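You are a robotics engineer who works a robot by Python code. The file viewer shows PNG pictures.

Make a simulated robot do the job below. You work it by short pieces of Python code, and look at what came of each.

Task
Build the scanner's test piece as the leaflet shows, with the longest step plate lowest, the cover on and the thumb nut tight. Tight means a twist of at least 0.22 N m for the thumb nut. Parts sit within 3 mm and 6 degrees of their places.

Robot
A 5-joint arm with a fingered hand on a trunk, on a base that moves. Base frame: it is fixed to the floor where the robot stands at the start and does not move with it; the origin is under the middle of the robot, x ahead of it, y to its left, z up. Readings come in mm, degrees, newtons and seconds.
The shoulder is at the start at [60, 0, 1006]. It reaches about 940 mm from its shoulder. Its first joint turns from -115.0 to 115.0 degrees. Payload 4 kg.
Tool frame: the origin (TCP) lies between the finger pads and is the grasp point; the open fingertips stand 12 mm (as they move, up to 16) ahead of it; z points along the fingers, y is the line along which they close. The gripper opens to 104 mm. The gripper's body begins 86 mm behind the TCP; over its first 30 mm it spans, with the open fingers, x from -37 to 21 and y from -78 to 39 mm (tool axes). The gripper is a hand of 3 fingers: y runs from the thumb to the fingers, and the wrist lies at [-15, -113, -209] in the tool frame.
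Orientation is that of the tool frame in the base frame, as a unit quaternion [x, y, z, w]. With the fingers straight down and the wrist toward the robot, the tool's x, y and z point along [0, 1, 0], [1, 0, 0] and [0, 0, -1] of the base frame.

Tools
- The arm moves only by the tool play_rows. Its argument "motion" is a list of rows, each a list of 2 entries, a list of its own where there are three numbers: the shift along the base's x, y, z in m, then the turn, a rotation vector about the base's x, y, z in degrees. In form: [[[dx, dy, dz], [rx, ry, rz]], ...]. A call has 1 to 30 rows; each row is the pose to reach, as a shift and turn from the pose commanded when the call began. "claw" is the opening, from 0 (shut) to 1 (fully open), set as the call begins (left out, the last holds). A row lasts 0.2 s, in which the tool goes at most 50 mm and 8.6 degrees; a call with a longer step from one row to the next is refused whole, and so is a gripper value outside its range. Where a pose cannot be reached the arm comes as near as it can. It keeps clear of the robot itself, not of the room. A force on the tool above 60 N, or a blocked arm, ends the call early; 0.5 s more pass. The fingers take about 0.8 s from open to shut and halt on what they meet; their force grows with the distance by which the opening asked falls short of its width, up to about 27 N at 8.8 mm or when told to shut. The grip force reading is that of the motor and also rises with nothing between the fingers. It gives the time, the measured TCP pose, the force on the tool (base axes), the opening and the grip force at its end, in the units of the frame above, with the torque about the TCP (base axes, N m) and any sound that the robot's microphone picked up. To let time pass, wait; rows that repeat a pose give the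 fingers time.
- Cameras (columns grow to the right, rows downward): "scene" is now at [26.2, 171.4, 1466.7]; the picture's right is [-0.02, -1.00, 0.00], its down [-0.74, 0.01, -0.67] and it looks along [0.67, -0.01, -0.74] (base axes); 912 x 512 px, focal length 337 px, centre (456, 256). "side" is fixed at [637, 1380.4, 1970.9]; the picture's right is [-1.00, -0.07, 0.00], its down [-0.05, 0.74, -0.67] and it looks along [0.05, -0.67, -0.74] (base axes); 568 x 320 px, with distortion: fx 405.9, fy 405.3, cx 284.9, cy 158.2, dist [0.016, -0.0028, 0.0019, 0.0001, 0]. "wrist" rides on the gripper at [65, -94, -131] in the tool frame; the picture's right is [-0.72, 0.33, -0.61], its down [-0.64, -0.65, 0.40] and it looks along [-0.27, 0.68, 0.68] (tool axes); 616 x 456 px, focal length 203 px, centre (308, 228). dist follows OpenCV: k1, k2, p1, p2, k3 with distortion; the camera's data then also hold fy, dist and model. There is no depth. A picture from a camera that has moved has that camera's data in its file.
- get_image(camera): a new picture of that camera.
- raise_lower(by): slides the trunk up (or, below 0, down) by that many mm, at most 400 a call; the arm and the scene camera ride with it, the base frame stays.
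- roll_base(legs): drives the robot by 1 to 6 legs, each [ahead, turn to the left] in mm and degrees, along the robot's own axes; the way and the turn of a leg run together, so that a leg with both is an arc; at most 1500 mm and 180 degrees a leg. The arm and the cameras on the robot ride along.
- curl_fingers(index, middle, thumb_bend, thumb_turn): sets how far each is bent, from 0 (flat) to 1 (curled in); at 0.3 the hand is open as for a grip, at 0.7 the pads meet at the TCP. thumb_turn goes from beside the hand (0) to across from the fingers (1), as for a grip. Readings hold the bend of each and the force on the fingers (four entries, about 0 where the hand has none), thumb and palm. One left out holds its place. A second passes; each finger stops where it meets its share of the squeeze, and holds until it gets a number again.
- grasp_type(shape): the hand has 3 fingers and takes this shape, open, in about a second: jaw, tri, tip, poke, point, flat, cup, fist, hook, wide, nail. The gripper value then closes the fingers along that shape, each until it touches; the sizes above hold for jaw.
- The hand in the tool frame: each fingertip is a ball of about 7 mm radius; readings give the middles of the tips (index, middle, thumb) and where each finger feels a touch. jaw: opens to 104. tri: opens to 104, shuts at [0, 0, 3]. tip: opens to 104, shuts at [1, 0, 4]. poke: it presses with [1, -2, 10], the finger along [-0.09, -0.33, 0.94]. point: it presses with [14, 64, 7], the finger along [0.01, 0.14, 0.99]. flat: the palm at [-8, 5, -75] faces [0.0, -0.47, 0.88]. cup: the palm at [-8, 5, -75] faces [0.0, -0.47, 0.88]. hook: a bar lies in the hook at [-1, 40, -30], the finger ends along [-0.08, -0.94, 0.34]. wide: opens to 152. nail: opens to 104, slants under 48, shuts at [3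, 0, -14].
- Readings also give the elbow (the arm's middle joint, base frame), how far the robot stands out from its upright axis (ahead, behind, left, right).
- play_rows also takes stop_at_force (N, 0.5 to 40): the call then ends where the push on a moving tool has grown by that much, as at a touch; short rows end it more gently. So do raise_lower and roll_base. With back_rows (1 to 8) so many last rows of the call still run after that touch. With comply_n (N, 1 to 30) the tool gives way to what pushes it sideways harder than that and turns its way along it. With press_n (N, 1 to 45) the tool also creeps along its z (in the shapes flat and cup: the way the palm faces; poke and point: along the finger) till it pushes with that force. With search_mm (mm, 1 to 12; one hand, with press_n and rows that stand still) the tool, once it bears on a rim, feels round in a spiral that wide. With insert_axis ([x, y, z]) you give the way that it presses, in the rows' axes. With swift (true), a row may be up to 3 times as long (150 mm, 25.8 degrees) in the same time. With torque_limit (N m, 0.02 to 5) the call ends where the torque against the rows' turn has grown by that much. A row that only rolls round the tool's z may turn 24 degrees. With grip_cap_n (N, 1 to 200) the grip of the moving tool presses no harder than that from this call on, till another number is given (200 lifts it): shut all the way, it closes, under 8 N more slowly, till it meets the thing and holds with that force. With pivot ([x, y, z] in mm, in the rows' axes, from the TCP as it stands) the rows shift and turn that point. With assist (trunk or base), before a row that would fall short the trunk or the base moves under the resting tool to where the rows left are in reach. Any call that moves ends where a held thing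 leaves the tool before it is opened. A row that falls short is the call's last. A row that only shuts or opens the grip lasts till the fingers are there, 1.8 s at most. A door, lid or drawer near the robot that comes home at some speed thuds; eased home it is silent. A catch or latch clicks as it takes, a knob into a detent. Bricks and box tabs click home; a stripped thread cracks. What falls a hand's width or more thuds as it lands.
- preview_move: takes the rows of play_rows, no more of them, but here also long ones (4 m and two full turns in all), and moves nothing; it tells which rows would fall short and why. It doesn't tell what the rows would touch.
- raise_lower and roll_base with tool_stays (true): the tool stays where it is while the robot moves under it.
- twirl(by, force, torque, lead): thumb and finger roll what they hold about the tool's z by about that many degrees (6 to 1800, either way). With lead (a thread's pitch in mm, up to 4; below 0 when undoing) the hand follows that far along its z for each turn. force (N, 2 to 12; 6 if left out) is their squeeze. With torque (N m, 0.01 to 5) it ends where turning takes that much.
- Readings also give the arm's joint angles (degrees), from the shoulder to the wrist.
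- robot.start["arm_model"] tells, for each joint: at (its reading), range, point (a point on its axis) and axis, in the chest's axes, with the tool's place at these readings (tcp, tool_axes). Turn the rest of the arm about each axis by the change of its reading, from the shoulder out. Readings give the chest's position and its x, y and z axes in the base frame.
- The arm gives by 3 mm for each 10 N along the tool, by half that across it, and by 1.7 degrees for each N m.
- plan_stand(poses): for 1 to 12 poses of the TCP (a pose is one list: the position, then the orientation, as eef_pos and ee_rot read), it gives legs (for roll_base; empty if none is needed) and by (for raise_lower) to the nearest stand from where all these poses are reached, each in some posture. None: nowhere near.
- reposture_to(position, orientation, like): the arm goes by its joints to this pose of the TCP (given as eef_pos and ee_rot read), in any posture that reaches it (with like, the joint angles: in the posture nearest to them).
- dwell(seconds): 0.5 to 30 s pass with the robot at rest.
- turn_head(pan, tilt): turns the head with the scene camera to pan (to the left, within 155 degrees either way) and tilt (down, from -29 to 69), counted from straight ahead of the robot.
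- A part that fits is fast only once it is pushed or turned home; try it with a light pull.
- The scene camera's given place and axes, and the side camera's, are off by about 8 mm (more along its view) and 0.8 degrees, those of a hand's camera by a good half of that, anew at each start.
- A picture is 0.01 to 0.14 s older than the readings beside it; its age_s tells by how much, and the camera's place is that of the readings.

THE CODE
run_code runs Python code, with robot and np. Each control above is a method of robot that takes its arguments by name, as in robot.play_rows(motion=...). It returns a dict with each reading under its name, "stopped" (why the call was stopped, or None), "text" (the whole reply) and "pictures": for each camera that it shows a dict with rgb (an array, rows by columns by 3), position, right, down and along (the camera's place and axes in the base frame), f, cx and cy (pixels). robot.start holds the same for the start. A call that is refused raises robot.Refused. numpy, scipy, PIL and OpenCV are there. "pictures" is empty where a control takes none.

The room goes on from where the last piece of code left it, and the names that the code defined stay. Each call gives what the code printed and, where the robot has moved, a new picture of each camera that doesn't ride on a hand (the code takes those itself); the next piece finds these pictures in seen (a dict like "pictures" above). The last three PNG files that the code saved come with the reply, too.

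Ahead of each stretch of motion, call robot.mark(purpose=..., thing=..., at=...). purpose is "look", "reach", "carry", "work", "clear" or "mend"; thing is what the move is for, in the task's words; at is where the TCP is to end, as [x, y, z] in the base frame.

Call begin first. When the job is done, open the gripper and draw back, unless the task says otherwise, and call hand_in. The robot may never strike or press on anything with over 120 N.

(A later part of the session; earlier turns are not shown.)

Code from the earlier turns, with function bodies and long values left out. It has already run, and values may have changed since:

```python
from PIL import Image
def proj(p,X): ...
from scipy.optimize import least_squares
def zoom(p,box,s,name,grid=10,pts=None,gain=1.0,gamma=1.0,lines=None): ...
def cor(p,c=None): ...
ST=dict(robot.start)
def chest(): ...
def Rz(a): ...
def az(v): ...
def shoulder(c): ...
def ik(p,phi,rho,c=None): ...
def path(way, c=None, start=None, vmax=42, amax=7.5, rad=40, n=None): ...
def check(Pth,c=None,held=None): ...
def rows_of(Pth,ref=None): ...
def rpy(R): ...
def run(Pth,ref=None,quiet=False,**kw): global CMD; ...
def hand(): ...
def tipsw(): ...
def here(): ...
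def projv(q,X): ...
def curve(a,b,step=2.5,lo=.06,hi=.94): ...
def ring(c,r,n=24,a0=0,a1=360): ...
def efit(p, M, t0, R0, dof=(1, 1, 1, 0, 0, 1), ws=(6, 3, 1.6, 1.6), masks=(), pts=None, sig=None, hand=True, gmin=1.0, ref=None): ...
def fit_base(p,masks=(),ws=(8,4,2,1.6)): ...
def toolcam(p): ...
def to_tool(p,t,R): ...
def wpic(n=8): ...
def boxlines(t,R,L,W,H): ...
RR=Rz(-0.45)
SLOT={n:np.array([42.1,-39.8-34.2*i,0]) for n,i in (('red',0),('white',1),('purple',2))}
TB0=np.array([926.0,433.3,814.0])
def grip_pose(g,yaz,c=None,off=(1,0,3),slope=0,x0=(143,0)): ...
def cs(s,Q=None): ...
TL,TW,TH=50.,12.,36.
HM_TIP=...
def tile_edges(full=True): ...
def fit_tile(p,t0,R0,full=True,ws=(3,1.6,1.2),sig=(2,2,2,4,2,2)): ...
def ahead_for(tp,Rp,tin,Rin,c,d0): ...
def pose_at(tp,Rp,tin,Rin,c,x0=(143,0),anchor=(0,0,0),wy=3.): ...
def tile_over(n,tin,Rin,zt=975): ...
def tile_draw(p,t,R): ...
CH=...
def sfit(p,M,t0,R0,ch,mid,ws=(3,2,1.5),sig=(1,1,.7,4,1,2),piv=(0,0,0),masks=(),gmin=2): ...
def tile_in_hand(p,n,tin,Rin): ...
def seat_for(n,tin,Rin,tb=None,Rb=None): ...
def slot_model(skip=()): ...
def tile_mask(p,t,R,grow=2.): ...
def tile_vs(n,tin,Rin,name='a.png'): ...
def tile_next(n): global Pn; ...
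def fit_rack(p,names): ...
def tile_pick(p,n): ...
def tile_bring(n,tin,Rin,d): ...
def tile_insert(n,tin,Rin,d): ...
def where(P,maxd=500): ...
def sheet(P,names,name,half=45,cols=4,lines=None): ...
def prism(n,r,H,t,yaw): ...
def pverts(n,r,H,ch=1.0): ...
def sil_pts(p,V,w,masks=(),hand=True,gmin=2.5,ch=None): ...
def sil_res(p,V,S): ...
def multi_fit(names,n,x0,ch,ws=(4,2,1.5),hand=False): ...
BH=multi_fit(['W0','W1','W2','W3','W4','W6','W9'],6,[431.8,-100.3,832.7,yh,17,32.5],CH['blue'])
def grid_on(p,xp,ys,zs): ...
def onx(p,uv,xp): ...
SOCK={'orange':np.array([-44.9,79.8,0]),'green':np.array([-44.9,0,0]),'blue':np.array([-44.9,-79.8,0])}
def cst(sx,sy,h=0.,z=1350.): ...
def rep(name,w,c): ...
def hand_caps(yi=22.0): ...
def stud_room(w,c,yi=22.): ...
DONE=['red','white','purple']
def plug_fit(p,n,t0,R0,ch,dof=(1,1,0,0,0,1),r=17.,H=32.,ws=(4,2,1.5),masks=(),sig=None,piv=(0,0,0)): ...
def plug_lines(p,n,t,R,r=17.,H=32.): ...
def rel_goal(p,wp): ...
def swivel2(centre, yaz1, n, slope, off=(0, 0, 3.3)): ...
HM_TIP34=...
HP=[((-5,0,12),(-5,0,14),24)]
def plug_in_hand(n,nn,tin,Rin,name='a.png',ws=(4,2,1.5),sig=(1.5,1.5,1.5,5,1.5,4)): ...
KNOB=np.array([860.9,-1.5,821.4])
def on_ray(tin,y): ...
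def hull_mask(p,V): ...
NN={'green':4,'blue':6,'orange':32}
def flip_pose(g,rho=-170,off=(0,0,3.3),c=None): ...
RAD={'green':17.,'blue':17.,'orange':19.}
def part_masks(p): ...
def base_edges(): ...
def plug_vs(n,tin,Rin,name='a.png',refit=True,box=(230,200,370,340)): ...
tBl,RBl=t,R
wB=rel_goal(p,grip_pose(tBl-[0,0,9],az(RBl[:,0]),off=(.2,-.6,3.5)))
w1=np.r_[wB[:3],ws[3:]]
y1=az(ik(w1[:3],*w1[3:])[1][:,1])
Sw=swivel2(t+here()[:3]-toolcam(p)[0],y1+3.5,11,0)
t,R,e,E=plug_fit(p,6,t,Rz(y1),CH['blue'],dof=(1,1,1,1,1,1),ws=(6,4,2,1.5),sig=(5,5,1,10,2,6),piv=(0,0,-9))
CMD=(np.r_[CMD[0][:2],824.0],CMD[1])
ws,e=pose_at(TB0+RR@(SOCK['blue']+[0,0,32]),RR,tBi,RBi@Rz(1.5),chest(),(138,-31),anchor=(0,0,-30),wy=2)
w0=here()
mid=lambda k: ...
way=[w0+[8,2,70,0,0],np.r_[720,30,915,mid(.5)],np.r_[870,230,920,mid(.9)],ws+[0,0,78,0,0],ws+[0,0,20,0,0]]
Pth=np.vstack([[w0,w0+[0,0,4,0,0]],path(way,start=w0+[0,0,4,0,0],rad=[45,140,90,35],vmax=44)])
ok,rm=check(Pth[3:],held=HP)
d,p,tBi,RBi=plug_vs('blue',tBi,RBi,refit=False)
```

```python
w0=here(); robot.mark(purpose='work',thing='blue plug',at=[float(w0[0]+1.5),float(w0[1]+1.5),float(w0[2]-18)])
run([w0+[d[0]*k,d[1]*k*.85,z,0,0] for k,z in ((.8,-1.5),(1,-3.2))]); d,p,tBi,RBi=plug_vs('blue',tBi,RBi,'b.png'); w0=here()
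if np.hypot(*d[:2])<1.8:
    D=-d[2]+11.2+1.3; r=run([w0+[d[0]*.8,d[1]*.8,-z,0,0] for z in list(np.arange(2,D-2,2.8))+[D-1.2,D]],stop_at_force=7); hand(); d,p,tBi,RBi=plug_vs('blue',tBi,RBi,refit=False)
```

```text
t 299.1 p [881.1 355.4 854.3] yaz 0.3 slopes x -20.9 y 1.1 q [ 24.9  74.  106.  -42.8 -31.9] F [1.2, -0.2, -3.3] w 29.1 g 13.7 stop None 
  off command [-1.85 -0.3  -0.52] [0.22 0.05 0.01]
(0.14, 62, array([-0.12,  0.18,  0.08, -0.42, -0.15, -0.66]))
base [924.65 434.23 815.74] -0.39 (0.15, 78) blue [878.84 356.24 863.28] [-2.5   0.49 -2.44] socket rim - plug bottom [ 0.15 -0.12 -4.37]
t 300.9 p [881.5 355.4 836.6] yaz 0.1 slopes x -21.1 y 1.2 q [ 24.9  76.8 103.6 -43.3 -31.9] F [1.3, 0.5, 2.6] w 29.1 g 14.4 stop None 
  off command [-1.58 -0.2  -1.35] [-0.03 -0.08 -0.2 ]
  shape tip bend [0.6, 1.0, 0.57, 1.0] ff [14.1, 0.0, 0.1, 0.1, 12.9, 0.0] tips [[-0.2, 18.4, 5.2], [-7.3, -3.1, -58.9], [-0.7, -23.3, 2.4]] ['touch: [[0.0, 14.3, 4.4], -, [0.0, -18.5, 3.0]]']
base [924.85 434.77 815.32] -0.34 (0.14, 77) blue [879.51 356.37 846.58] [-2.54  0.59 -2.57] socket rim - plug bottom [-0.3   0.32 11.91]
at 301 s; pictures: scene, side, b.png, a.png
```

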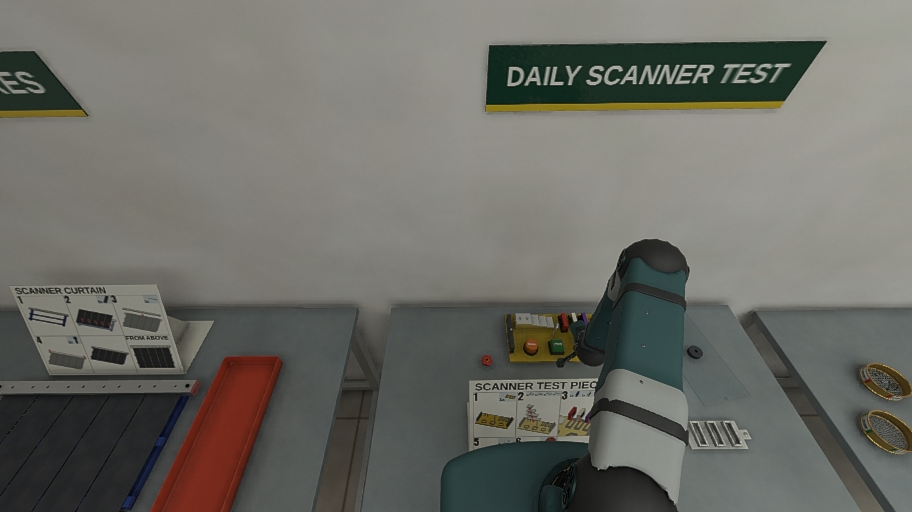

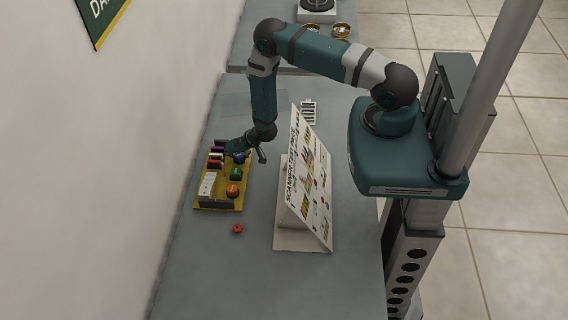

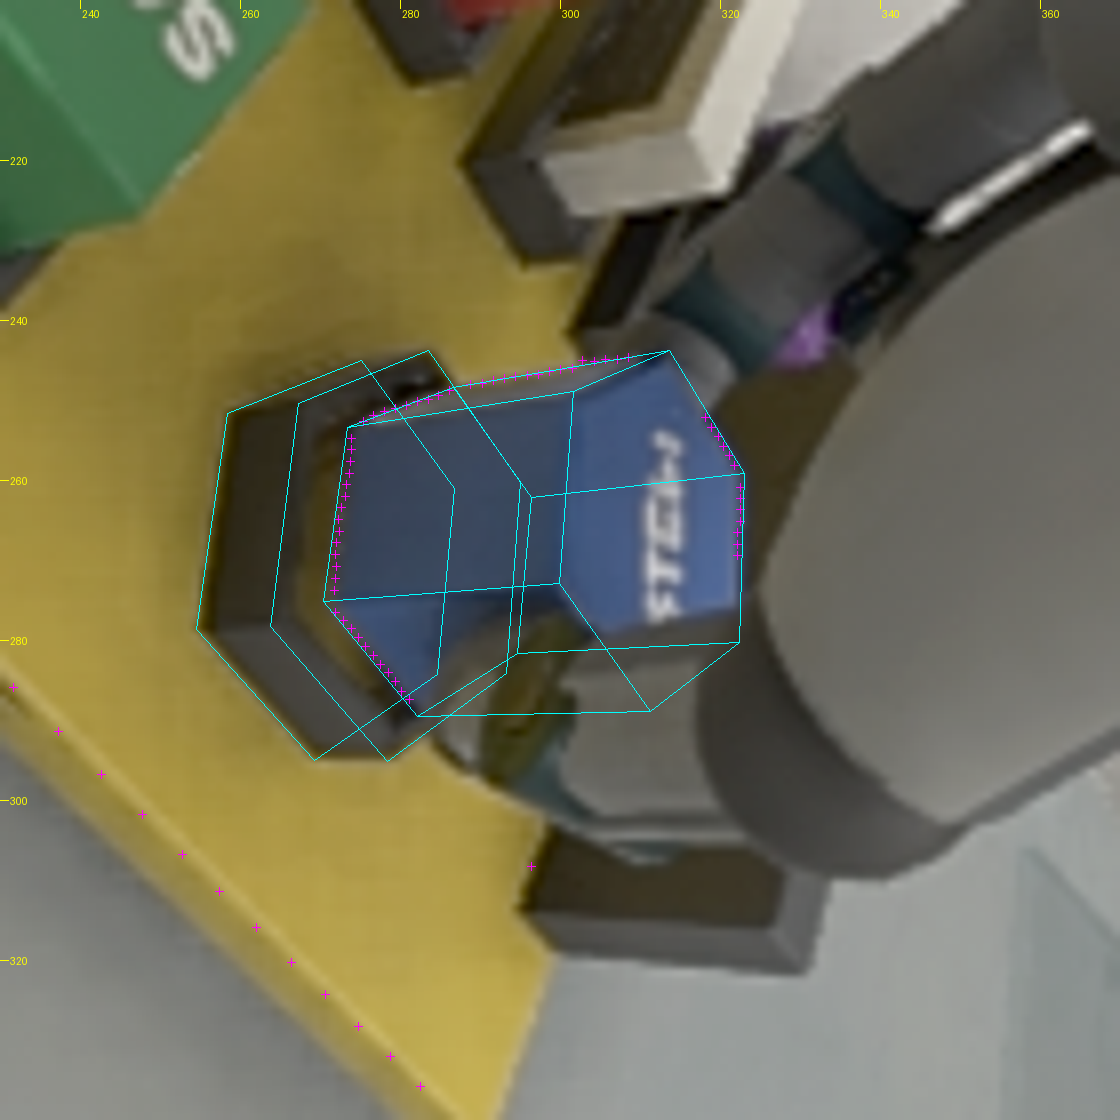

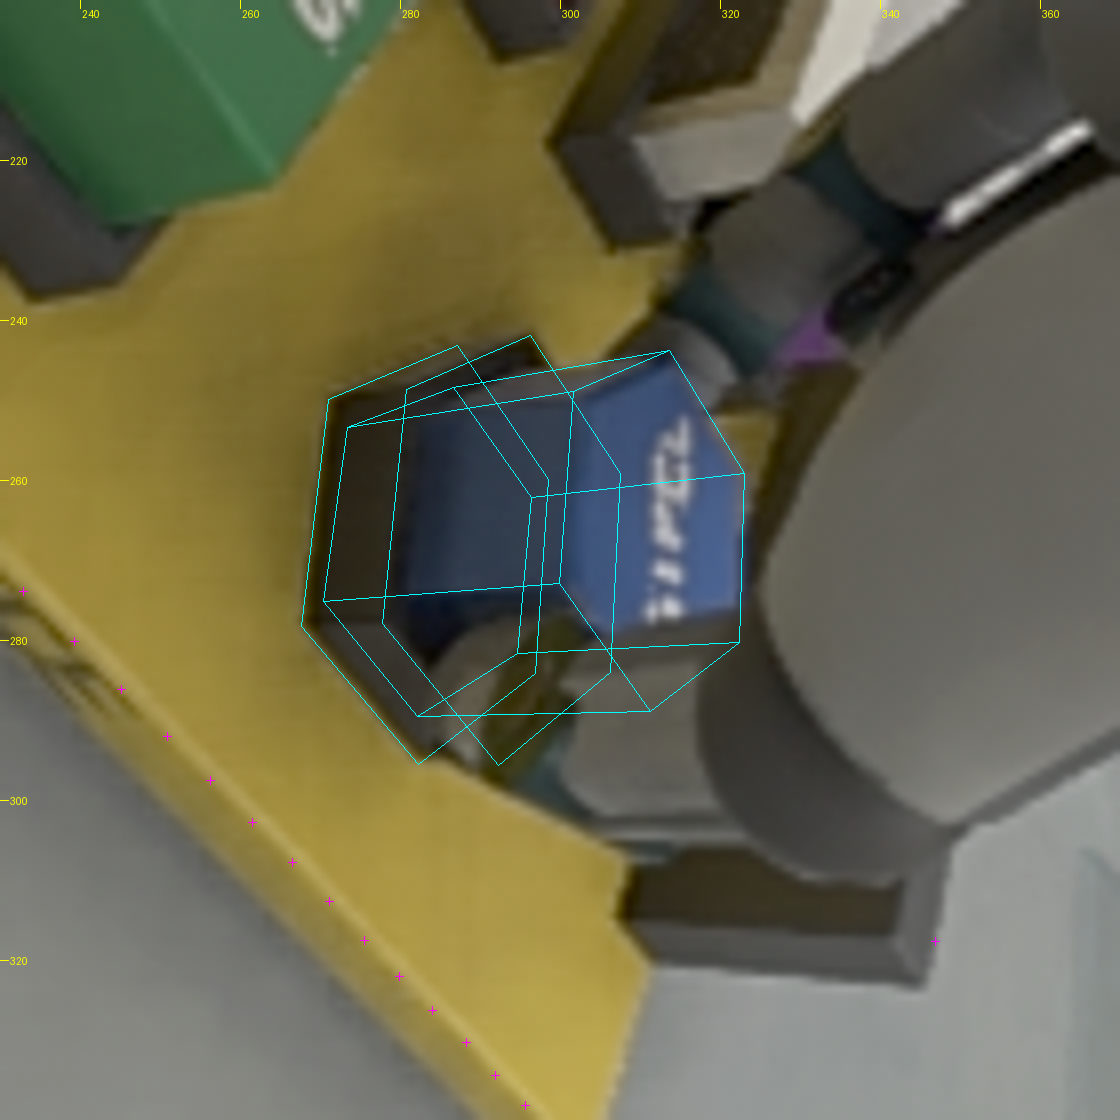

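```python
w0=here(); a1=az(KNOB-shoulder(chest())); wK=grip_pose(KNOB-[0,0,7.5],a1-1-22.5,off=(.2,-.6,3.5)); rep('knob',wK,chest())
Pth=path([w0+[0,4,70,0,0],np.r_[872,200,915,140,-5],wK+[0,10,65,0,0],wK+[0,0,24,0,0]],start=w0+[0,0,1.5,0,0],rad=[35,100,35],vmax=44); ok,rm=check(Pth); assert ok and rm>20
robot.mark(purpose='clear',thing='blue plug',at=[float(w0[0]),float(w0[1]),float(w0[2]+70)])
run([w0+[0,0,dz,0,0] for dz in (0,.5,1.5)],claw=52/104)
run(Pth[:2]); PLUGS=['green','orange','blue']; HMASK=HM_TIP
p=wpic(); PF=p; tb,Rb,eb,_=fit_base(p,part_masks(p)); print(tb,eb)
zoom(p,(60,60,380,380),3.8,'b.png',grid=20,gamma=.7,lines=[l for n in PLUGS for l in plug_lines(p,NN[n],tb+Rb@(SOCK[n]+[0,0,32]),Rb,RAD[n],20.8)[:1]]+[projv(cor(p),boxlines(tb+Rb@(SLOT[n]+[0,0,TH]),Rb,50,12,24.7)[0]) for n in DONE])
robot.mark(purpose='reach',thing='cover',at=[float(v) for v in wK[:3]])
run(np.vstack([Pth[2:],Pth[-1:]])); hand()
p=wpic(12); zoom(p,(0,0,616,456),2.4,'a.png',grid=50,gamma=.9,gain=1.3)
```

```text
knob [859.9  -2.4 817.2 139.8  26.7] al -55.2 lean 16.9 (51, 'palm_tab', True) [55. 99. 40.  0. 27.]
rows 15 all reachable True least room (42, 'wristball') at [883.08 356.71 858.51 137.14 -31.91] end q [55.37 93.71 47.39 -1.27 26.75]
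t 303.0 p [882.3 355.5 837.7] yaz 0.1 slopes x -21.1 y 1.2 q [ 24.9  76.6 103.7 -43.1 -31.9] F [0.5, 0.5, -0.2] w 52.4 g 0.1 stop None 
  off command [-0.78 -0.1  -1.75] [-0.02 -0.06 -0.12]
t 304.0 p [880.1 354.2 894.3] yaz -0.2 slopes x -20.6 y 1.1 q [ 25.   67.4 111.1 -41.1 -31.3] F [-0.3, 0.2, 0.4] w 52.4 g 0.0 stop None 
  off command [-2.71 -0.77  0.1 ] [0.04 0.16 0.13]
[925.94 433.8  815.4 ] (0.1, 146)
t 307.2 p [858.9  -2.7 840.1] yaz -76.5 slopes x 16.8 y -0.3 q [55.4 93.9 47.3 -1.1 26.9] F [-0.5, 0.3, 0.3] w 52.4 g 0.1 stop None 
  off command [-0.97 -0.33 -1.09] [ 0.31  0.11 -0.2 ]
  shape tip bend [0.49, 0.93, 0.5, 1.0] ff [0.0, 0.0, 0.1, 0.0, 0.1, 0.0] tips [[0.0, 33.0, 4.4], [-9.5, -4.3, -46.9], [-0.7, -35.0, 3.1]] []
at 307 s; pictures: scene, side, b.png, a.png
```

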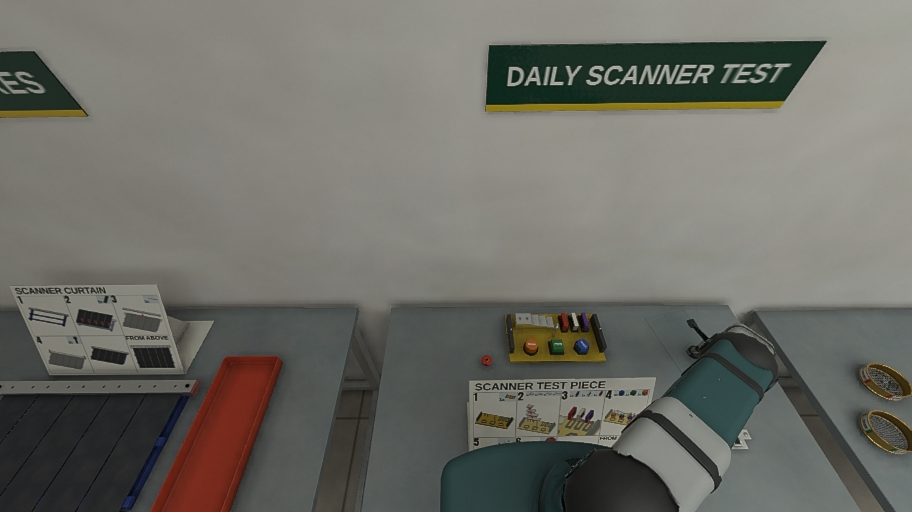

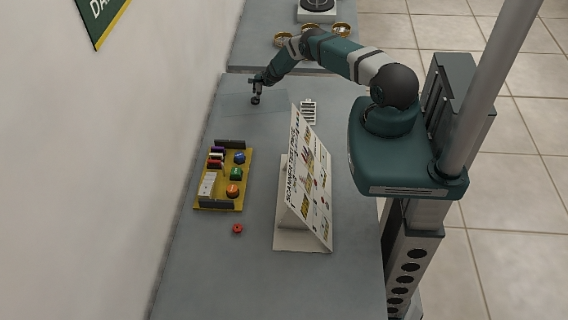

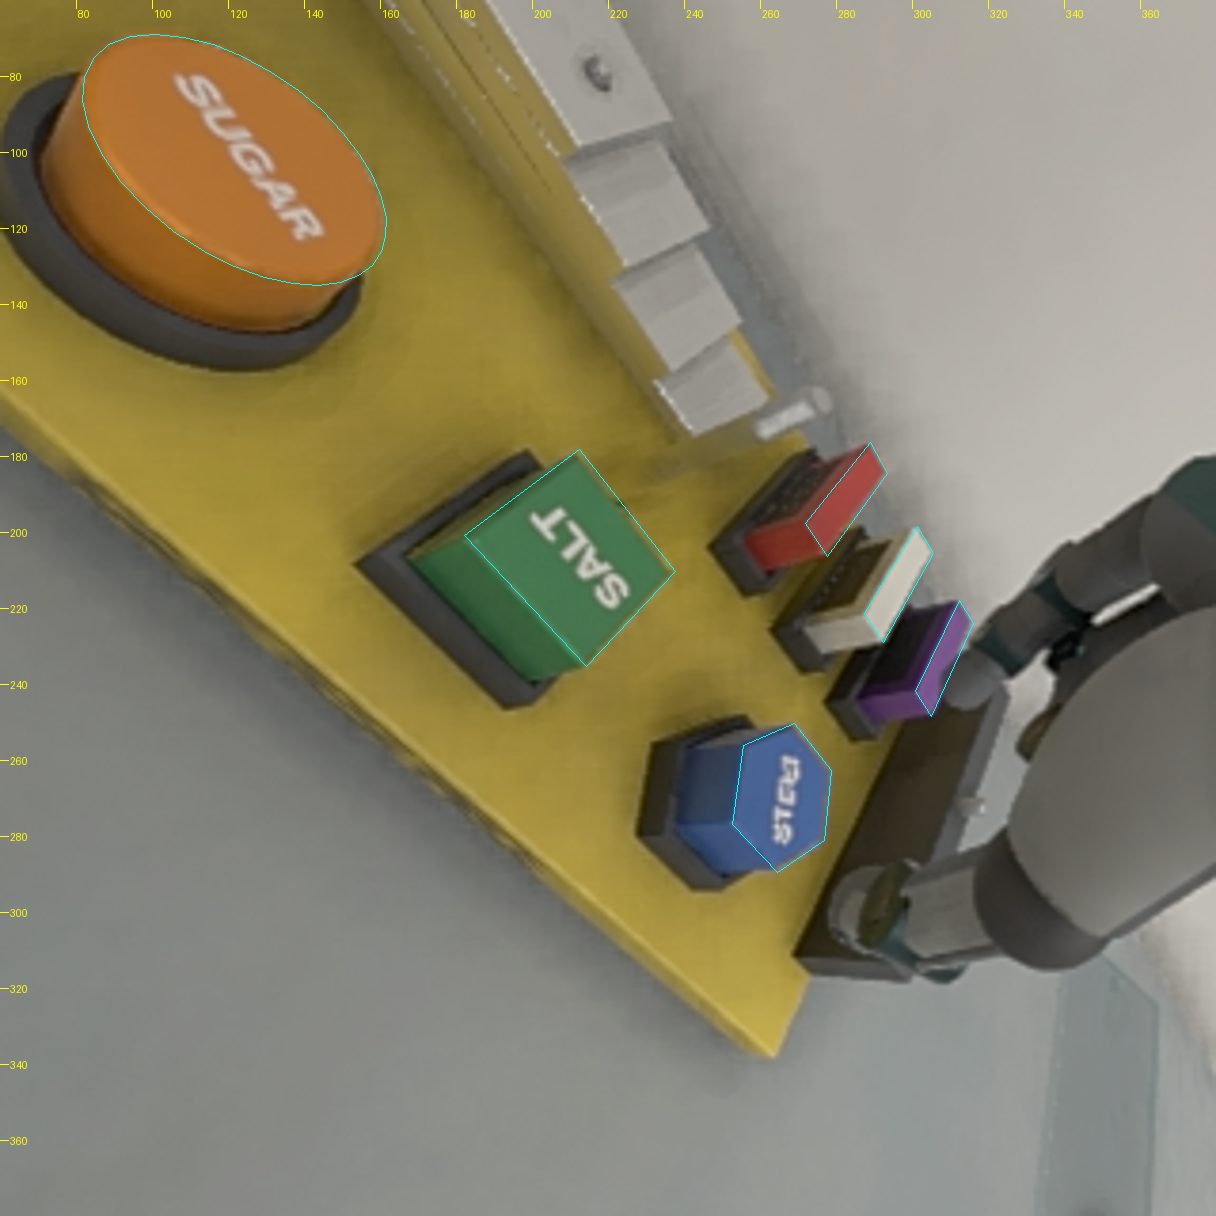

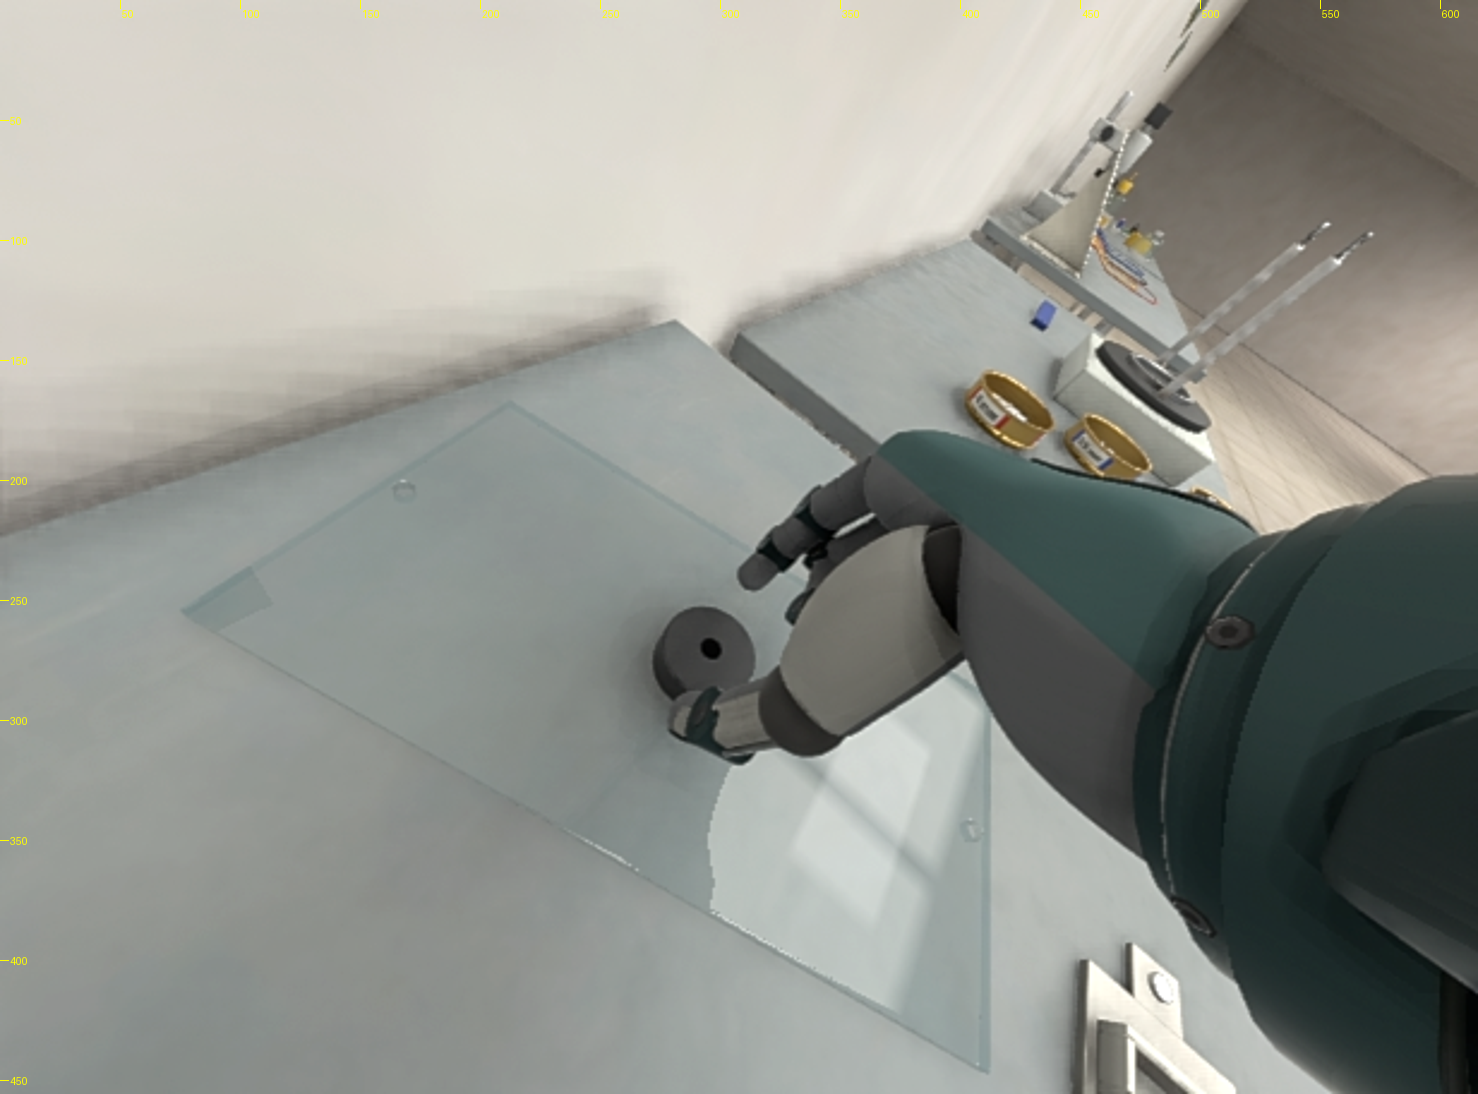

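```python
PC=p
def tiles_(p,boxes,name,s=420,gain=1.,gamma=1.,stretch=True,lines=None,pts=None,cols=3):
    S=Image.new('RGB',(s*cols,s*((len(boxes)+cols-1)//cols)))
    for i,(u,v,r) in enumerate(boxes):
        u,v=int(round(u)),int(round(v)); q=dict(p); a=p['rgb'].astype(float); w=a[max(0,v-r):v+r,max(0,u-r):u+r]
        if stretch: lo,hi=np.percentile(w,.3),np.percentile(w,99.7); q['rgb']=np.clip((a-lo)/(hi-lo)*235+10,0,255)
        S.paste(zoom(q,(u-r,v-r,u+r,v+r),s/(2*r),None,grid=5 if r<16 else 10,lines=lines,pts=pts).resize((s,s)),(s*(i%cols),s*(i//cols)))
    S.save(name)
tiles_(p,[(92,250,25),(168,204,12),(213,172,12),(293,271,25),(405,345,12),(408,440,12)],'a.png',s=480)
```

```text
at 307 s; pictures: a.png
```

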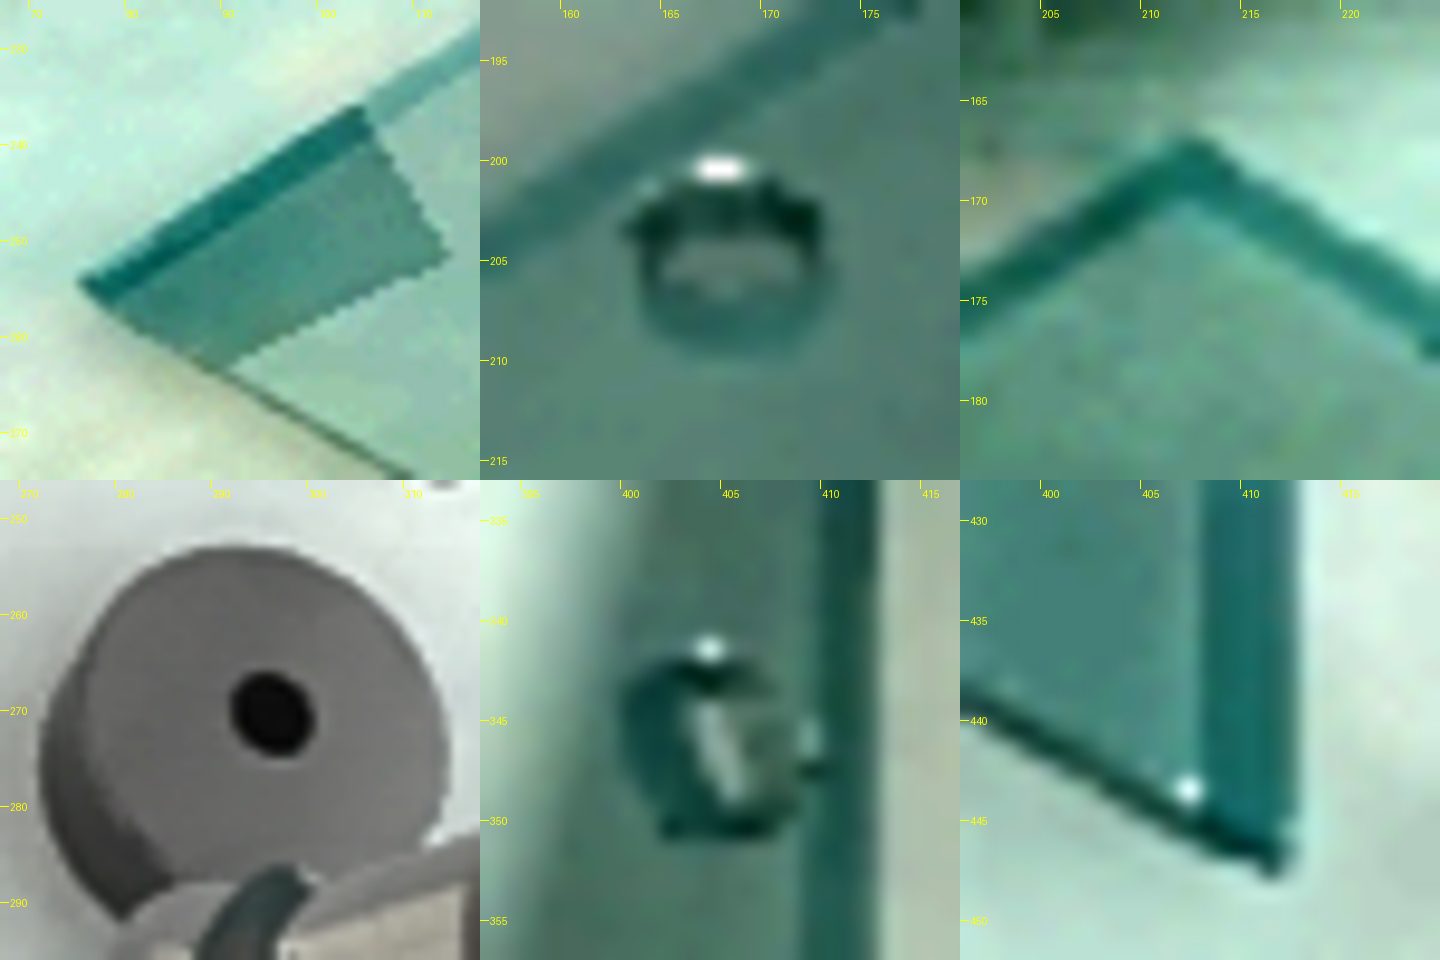

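```python
q=cor(PC)
def cov_pts(x): # knob-top centre origin
    L,W,hx,kh,th=x; return {'BL':(L/2,W/2,-kh),'BR':(L/2,-W/2,-kh),'FL':(-L/2,W/2,-kh),'hB':(hx,0,-kh),'hF':(-hx,0,-kh),'k':(0,0,0),'BR0':(L/2,-W/2,-kh-th),'FL0':(-L/2,W/2,-kh-th)}
ob={'BL':(75.5,254.3),'BR':(212.5,166.8),'FL':(412.8,447.5),'hB':(168.2,203.7),'hF':(406.3,346.2),'k':(295.4,270.4),'BR0':(212.4,170.0),'FL0':(407.8,443.8)}
def f(x):
    P=cov_pts(x[4:9]); R=Rz(x[3]); return np.r_[np.concatenate([proj(q,x[:3]+R@np.array(P[k]))-u for k,u in ob.items()]),(x[2]-x[7]-x[8]-800)*.7,(x[4]-300)*.5,(x[6]-142.5)*1]
s=least_squares(f,[861,-1.5,821,11.4,300,150,142.5,16,5]); print(s.x,s.fun.round(1)); CV=s.x[4:9].copy(); tK=s.x[:3].copy(); RK_=Rz(s.x[3])
for r_ in (17.5,18,18.5,19): print(r_,plug_fit(PC,32,tK,np.eye(3),None,dof=(1,1,0,0,0,0),r=r_,H=CV[3],ws=(3,2,1.5))[::2])
def cover_lines(p,t,R,r=18):
    L,W,hx,kh,th=CV; c=np.array([(L/2,W/2,-kh),(L/2,-W/2,-kh),(-L/2,-W/2,-kh),(-L/2,W/2,-kh),(L/2,W/2,-kh)]); c=np.vstack([np.linspace(c[i],c[i+1],12) for i in range(4)])
    o=lambda cx,z,rr:np.vstack([ring((cx,0,z),rr,24)[:,:3],[[cx+rr,0,z]]])
    out=[]
    for l in [c,o(hx,-kh,4),o(-hx,-kh,4),o(0,0,r),o(0,-kh,r),o(0,0,4.7)]:
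        P=l@R.T+t; P=P[(P-cor(p)['position'])@cor(p)['along']>15]
        if len(P)>1: out.append(projv(cor(p),P))
    return out
tiles_(p,[(92,250,25),(168,204,12),(213,172,12),(293,271,25),(405,345,12),(408,440,12)],'a.png',s=480,lines=cover_lines(p,tK,RK_))
```

```text
[860.56  -4.09 819.78  11.69 300.1  149.24 142.3   14.68   5.33] [ 0.  -0.1 -0.2 -0.1 -0.3 -1.  -0.  -0.2  0.4 -0.4  0.6  0.5 -0.3  0.  -0.2  1.3 -0.2  0.  -0.2]
17.5 (array([863.2 ,  -5.77, 819.78]), (0.42, 26, array([ 2.64, -1.67])))
18 (array([862.73,  -5.26, 819.78]), (0.37, 26, array([ 2.18, -1.17])))
18.5 (array([862.14,  -5.33, 819.78]), (0.45, 28, array([ 1.58, -1.24])))
19 (array([861.65,  -5.07, 819.78]), (0.27, 27, array([ 1.1 , -0.97])))
at 307 s; pictures: a.png
```

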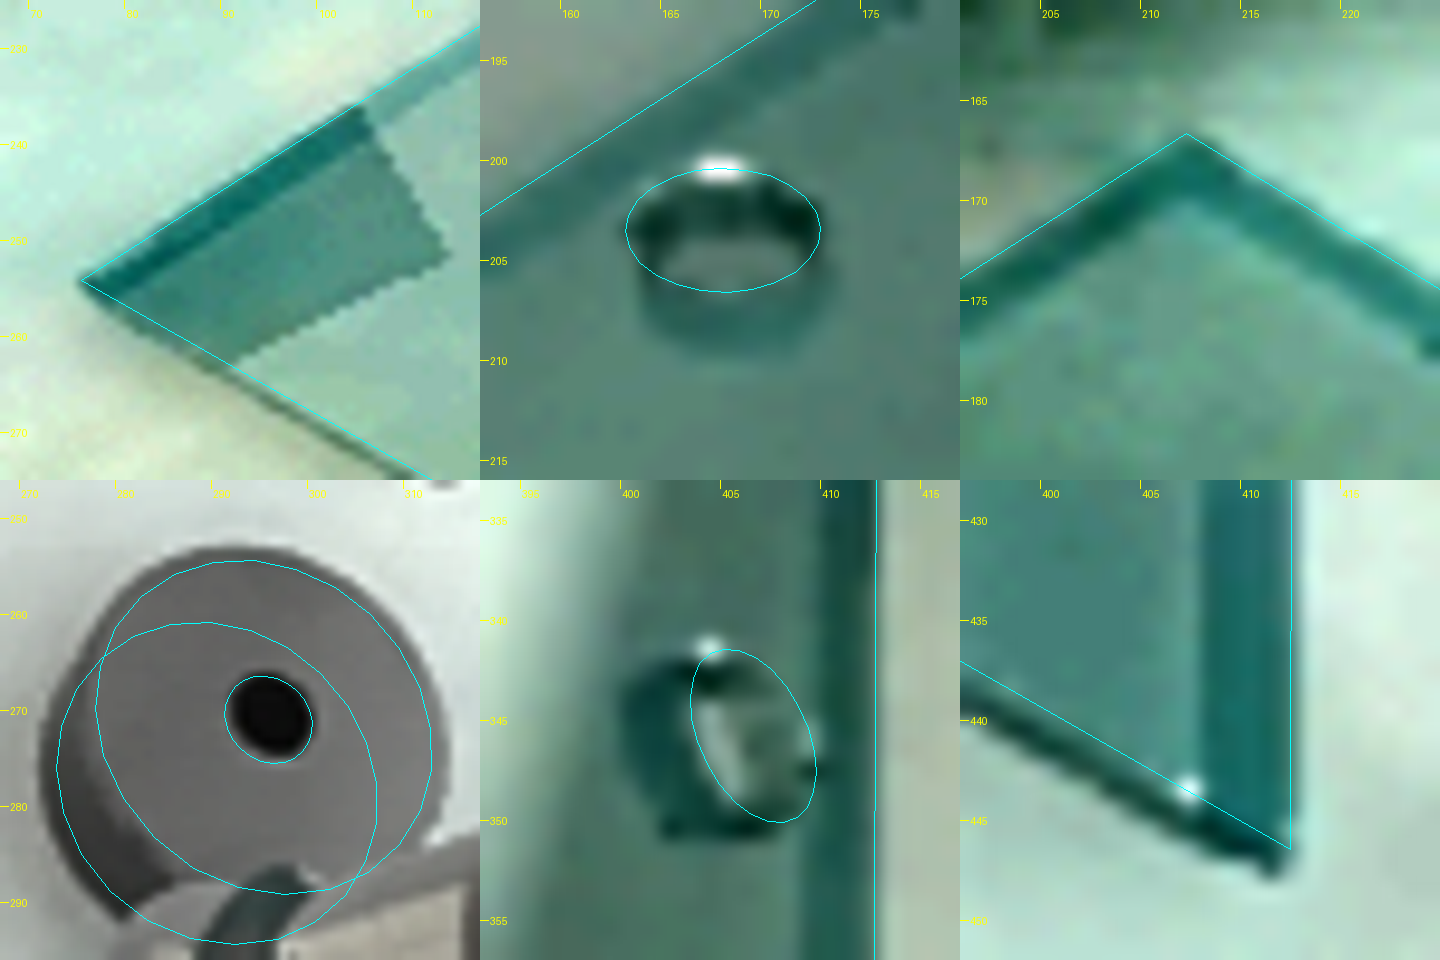

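```python
CV[3]=15.; CV[4]=5.; KR=20.
t,R,e,E=plug_fit(PC,32,tK,np.eye(3),None,dof=(1,1,0,0,0,0),r=20,H=15,ws=(2,1.5)); print(t,e)
wK=rel_goal(p,grip_pose(tK-[0,0,6.3],az(RK_[:,0])-90,off=(0,-.6,3.5))); print(wK)
run(path([wK+[0,0,12,0,0],wK],start=here(),vmax=14,rad=8),claw=56/104)
run([wK]*2,claw=0,grip_cap_n=10); hand(); print(tipsw()); assert 30<ST['width']<42
HMASK=HM_TIP34
def cover_model():
    L,W,hx,kh,th=CV; a,b=L/2,W/2
    return np.vstack([curve((a,b,-kh),(a,-b,-kh),5),curve((a,-b,-kh),(-a,-b,-kh),6),curve((-a,-b,-kh),(-a,b,-kh),5),curve((-a,b,-kh),(a,b,-kh),6),ring((0,0,0),4.4,16)])
p=wpic(12); zoom(p,(0,60,616,456),2.4,'a.png',grid=50,gamma=.9,gain=1.3,lines=cover_lines(p,tK,RK_,20))
```

```text
[860.61  -4.47 819.78] (0.18, 25, array([ 0.06, -0.38]))
[861.86  -4.66 817.88 139.21  29.15]
t 308.3 p [860.9  -5.1 817.2] yaz -78.3 slopes x 18.5 y 0.2 q [55.5 99.6 40.  -0.5 29.1] F [-0.5, -0.1, 2.3] w 55.8 g 0.1 stop None 
  off command [-0.96 -0.44 -0.68] [-0.17  0.03 -0.12]
t 309.4 p [861.2  -5.2 817.6] yaz -78.2 slopes x 18.6 y 0.3 q [55.5 99.5 40.  -0.6 29.1] F [0.9, -1.8, 0.1] w 38.3 g 3.2 stop None 
  off command [-0.66 -0.54 -0.28] [-0.29 -0.12 -0.02]
  shape tip bend [0.56, 0.93, 0.52, 1.0] ff [4.0, 0.1, 0.0, 0.0, 0.3, 0.1] tips [[-0.4, 24.0, 5.3], [-9.5, -4.3, -46.9], [0.0, -33.1, 2.4]] ['touch: [[-4.1, 22.9, 9.8], -, -]']
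[[867.41 -28.45 812.58]
 [836.81  -5.68 858.99]
 [855.17  27.34 815.15]]
at 309 s; pictures: scene, side, a.png
```

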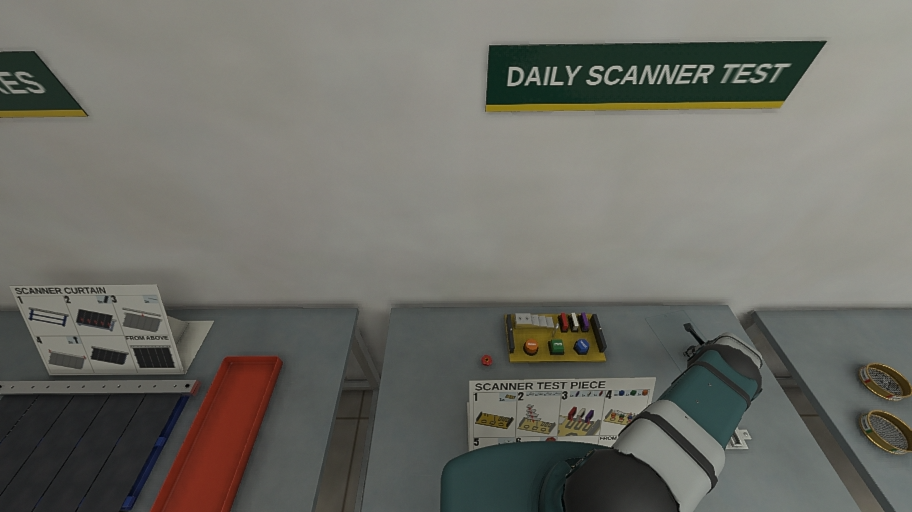

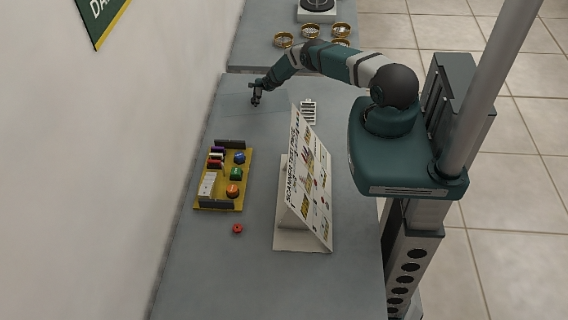

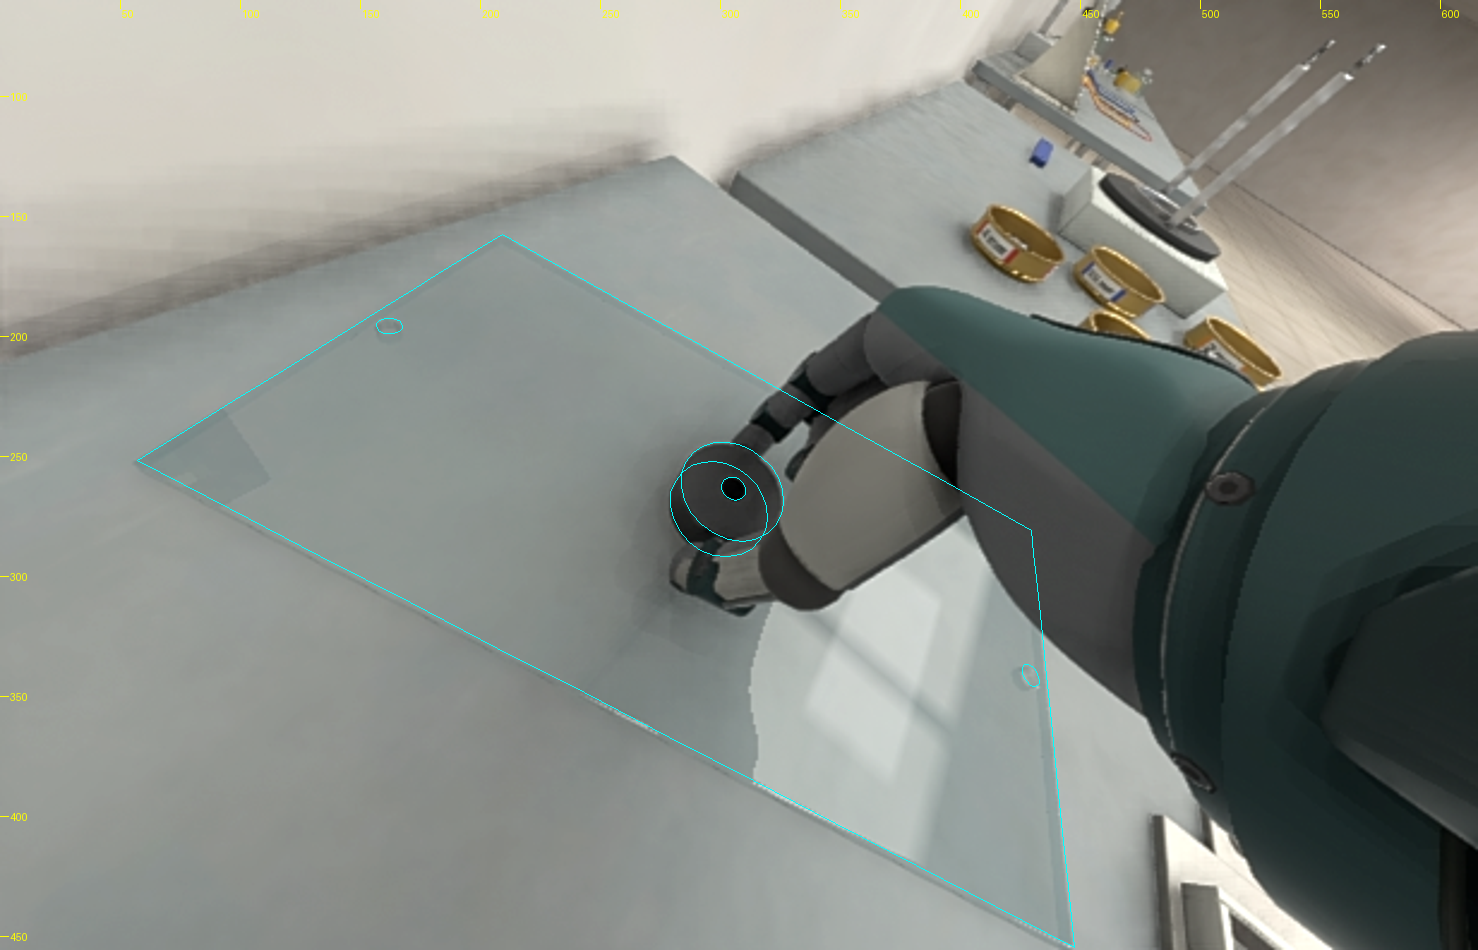

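```python
w0=here(); run([w0+[0,0,1.3,0,0]]*5,claw=0,grip_cap_n=10); hand(); print(tipsw())
def cover_fit(p,t0,R0,ws=(4,2.5,1.6),sig=(3,3,3,3,5,4),masks=(),name='a.png',pts=None):
    t,R,e,E=efit(p,cover_model(),t0,R0,dof=(1,1,1,1,1,1),ws=ws,sig=sig,gmin=.4,masks=masks,pts=pts); print('cover',t,rpy(R),e,'in tool',to_tool(p,t,R)[0])
    if name: zoom(p,(0,60,616,456),2.4,name,grid=50,gamma=.9,gain=1.3,lines=cover_lines(p,t,R,20),pts=E)
    return t,R
p=wpic(12); t,R=cover_fit(p,tK,RK_,ws=(2,1.5))
```

```text
t 310.6 p [860.4  -5.8 818. ] yaz -78.2 slopes x 18.5 y 0.1 q [55.5 99.3 40.4 -0.5 29.1] F [-0.4, -0.3, 0.1] w 32.2 g 4.6 stop None 
  off command [-1.46 -1.14 -1.18] [-0.08  0.03  0.01]
  shape tip bend [0.59, 0.99, 0.53, 1.0] ff [3.9, 0.0, 0.1, 0.0, 4.4, 0.0] tips [[0.1, 20.3, 4.4], [-9.0, -3.6, -56.3], [-0.3, -30.8, 2.7]] ['touch: [[-0.1, 14.8, 4.7], -, [0.0, -24.7, 3.9]]']
[[866.03 -25.37 813.88]
 [833.81  -7.64 868.53]
 [854.64  24.46 815.31]]
cover [859.12  -1.63 819.38] [11.97  0.09  0.27] (0.15, 129) in tool [ 1.21 -2.88 -1.77]
at 311 s; pictures: scene, side, a.png
```

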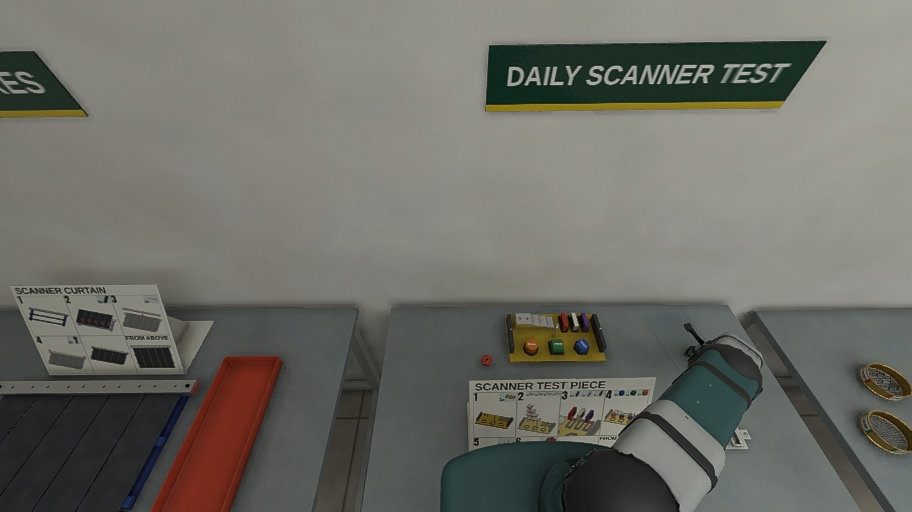

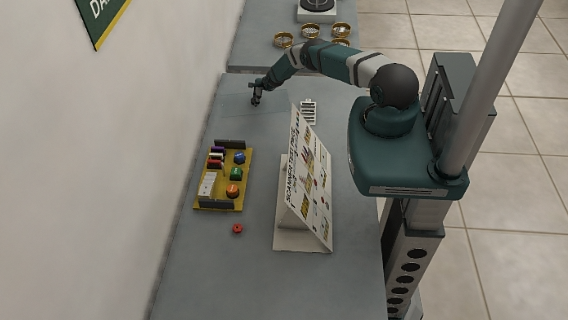

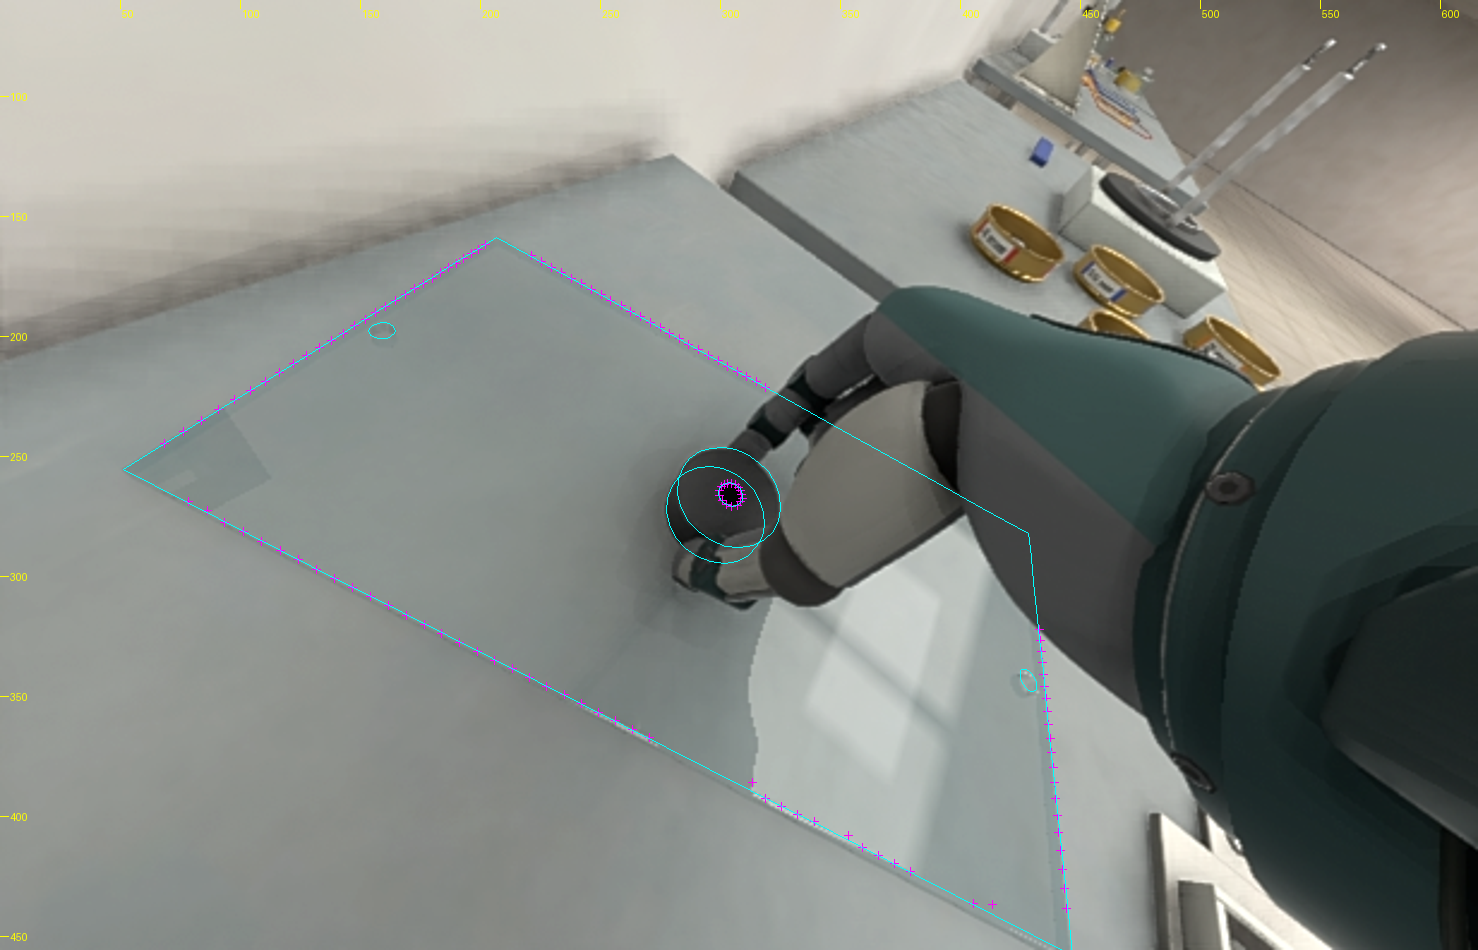

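```python
w0=here(); run([w0],claw=0,grip_cap_n=12); hand()
```

```text
t 311.1 p [860.4  -5.8 817.8] yaz -78.2 slopes x 18.5 y 0.1 q [55.5 99.3 40.4 -0.5 29.1] F [-1.4, -0.6, -0.6] w 33.9 g 6.0 stop None 
  off command [-1.46 -1.14 -1.38] [-0.08  0.03  0.01]
  shape tip bend [0.59, 0.99, 0.54, 1.0] ff [4.8, 0.0, 0.0, 0.0, 5.7, 0.0] tips [[0.1, 20.3, 4.4], [-9.2, -3.1, -57.2], [-0.5, -30.4, 3.2]] ['touch: [[0.3, 15.3, 3.8], -, [-0.1, -25.0, 3.3]]']
at 311 s; pictures: scene, side
```

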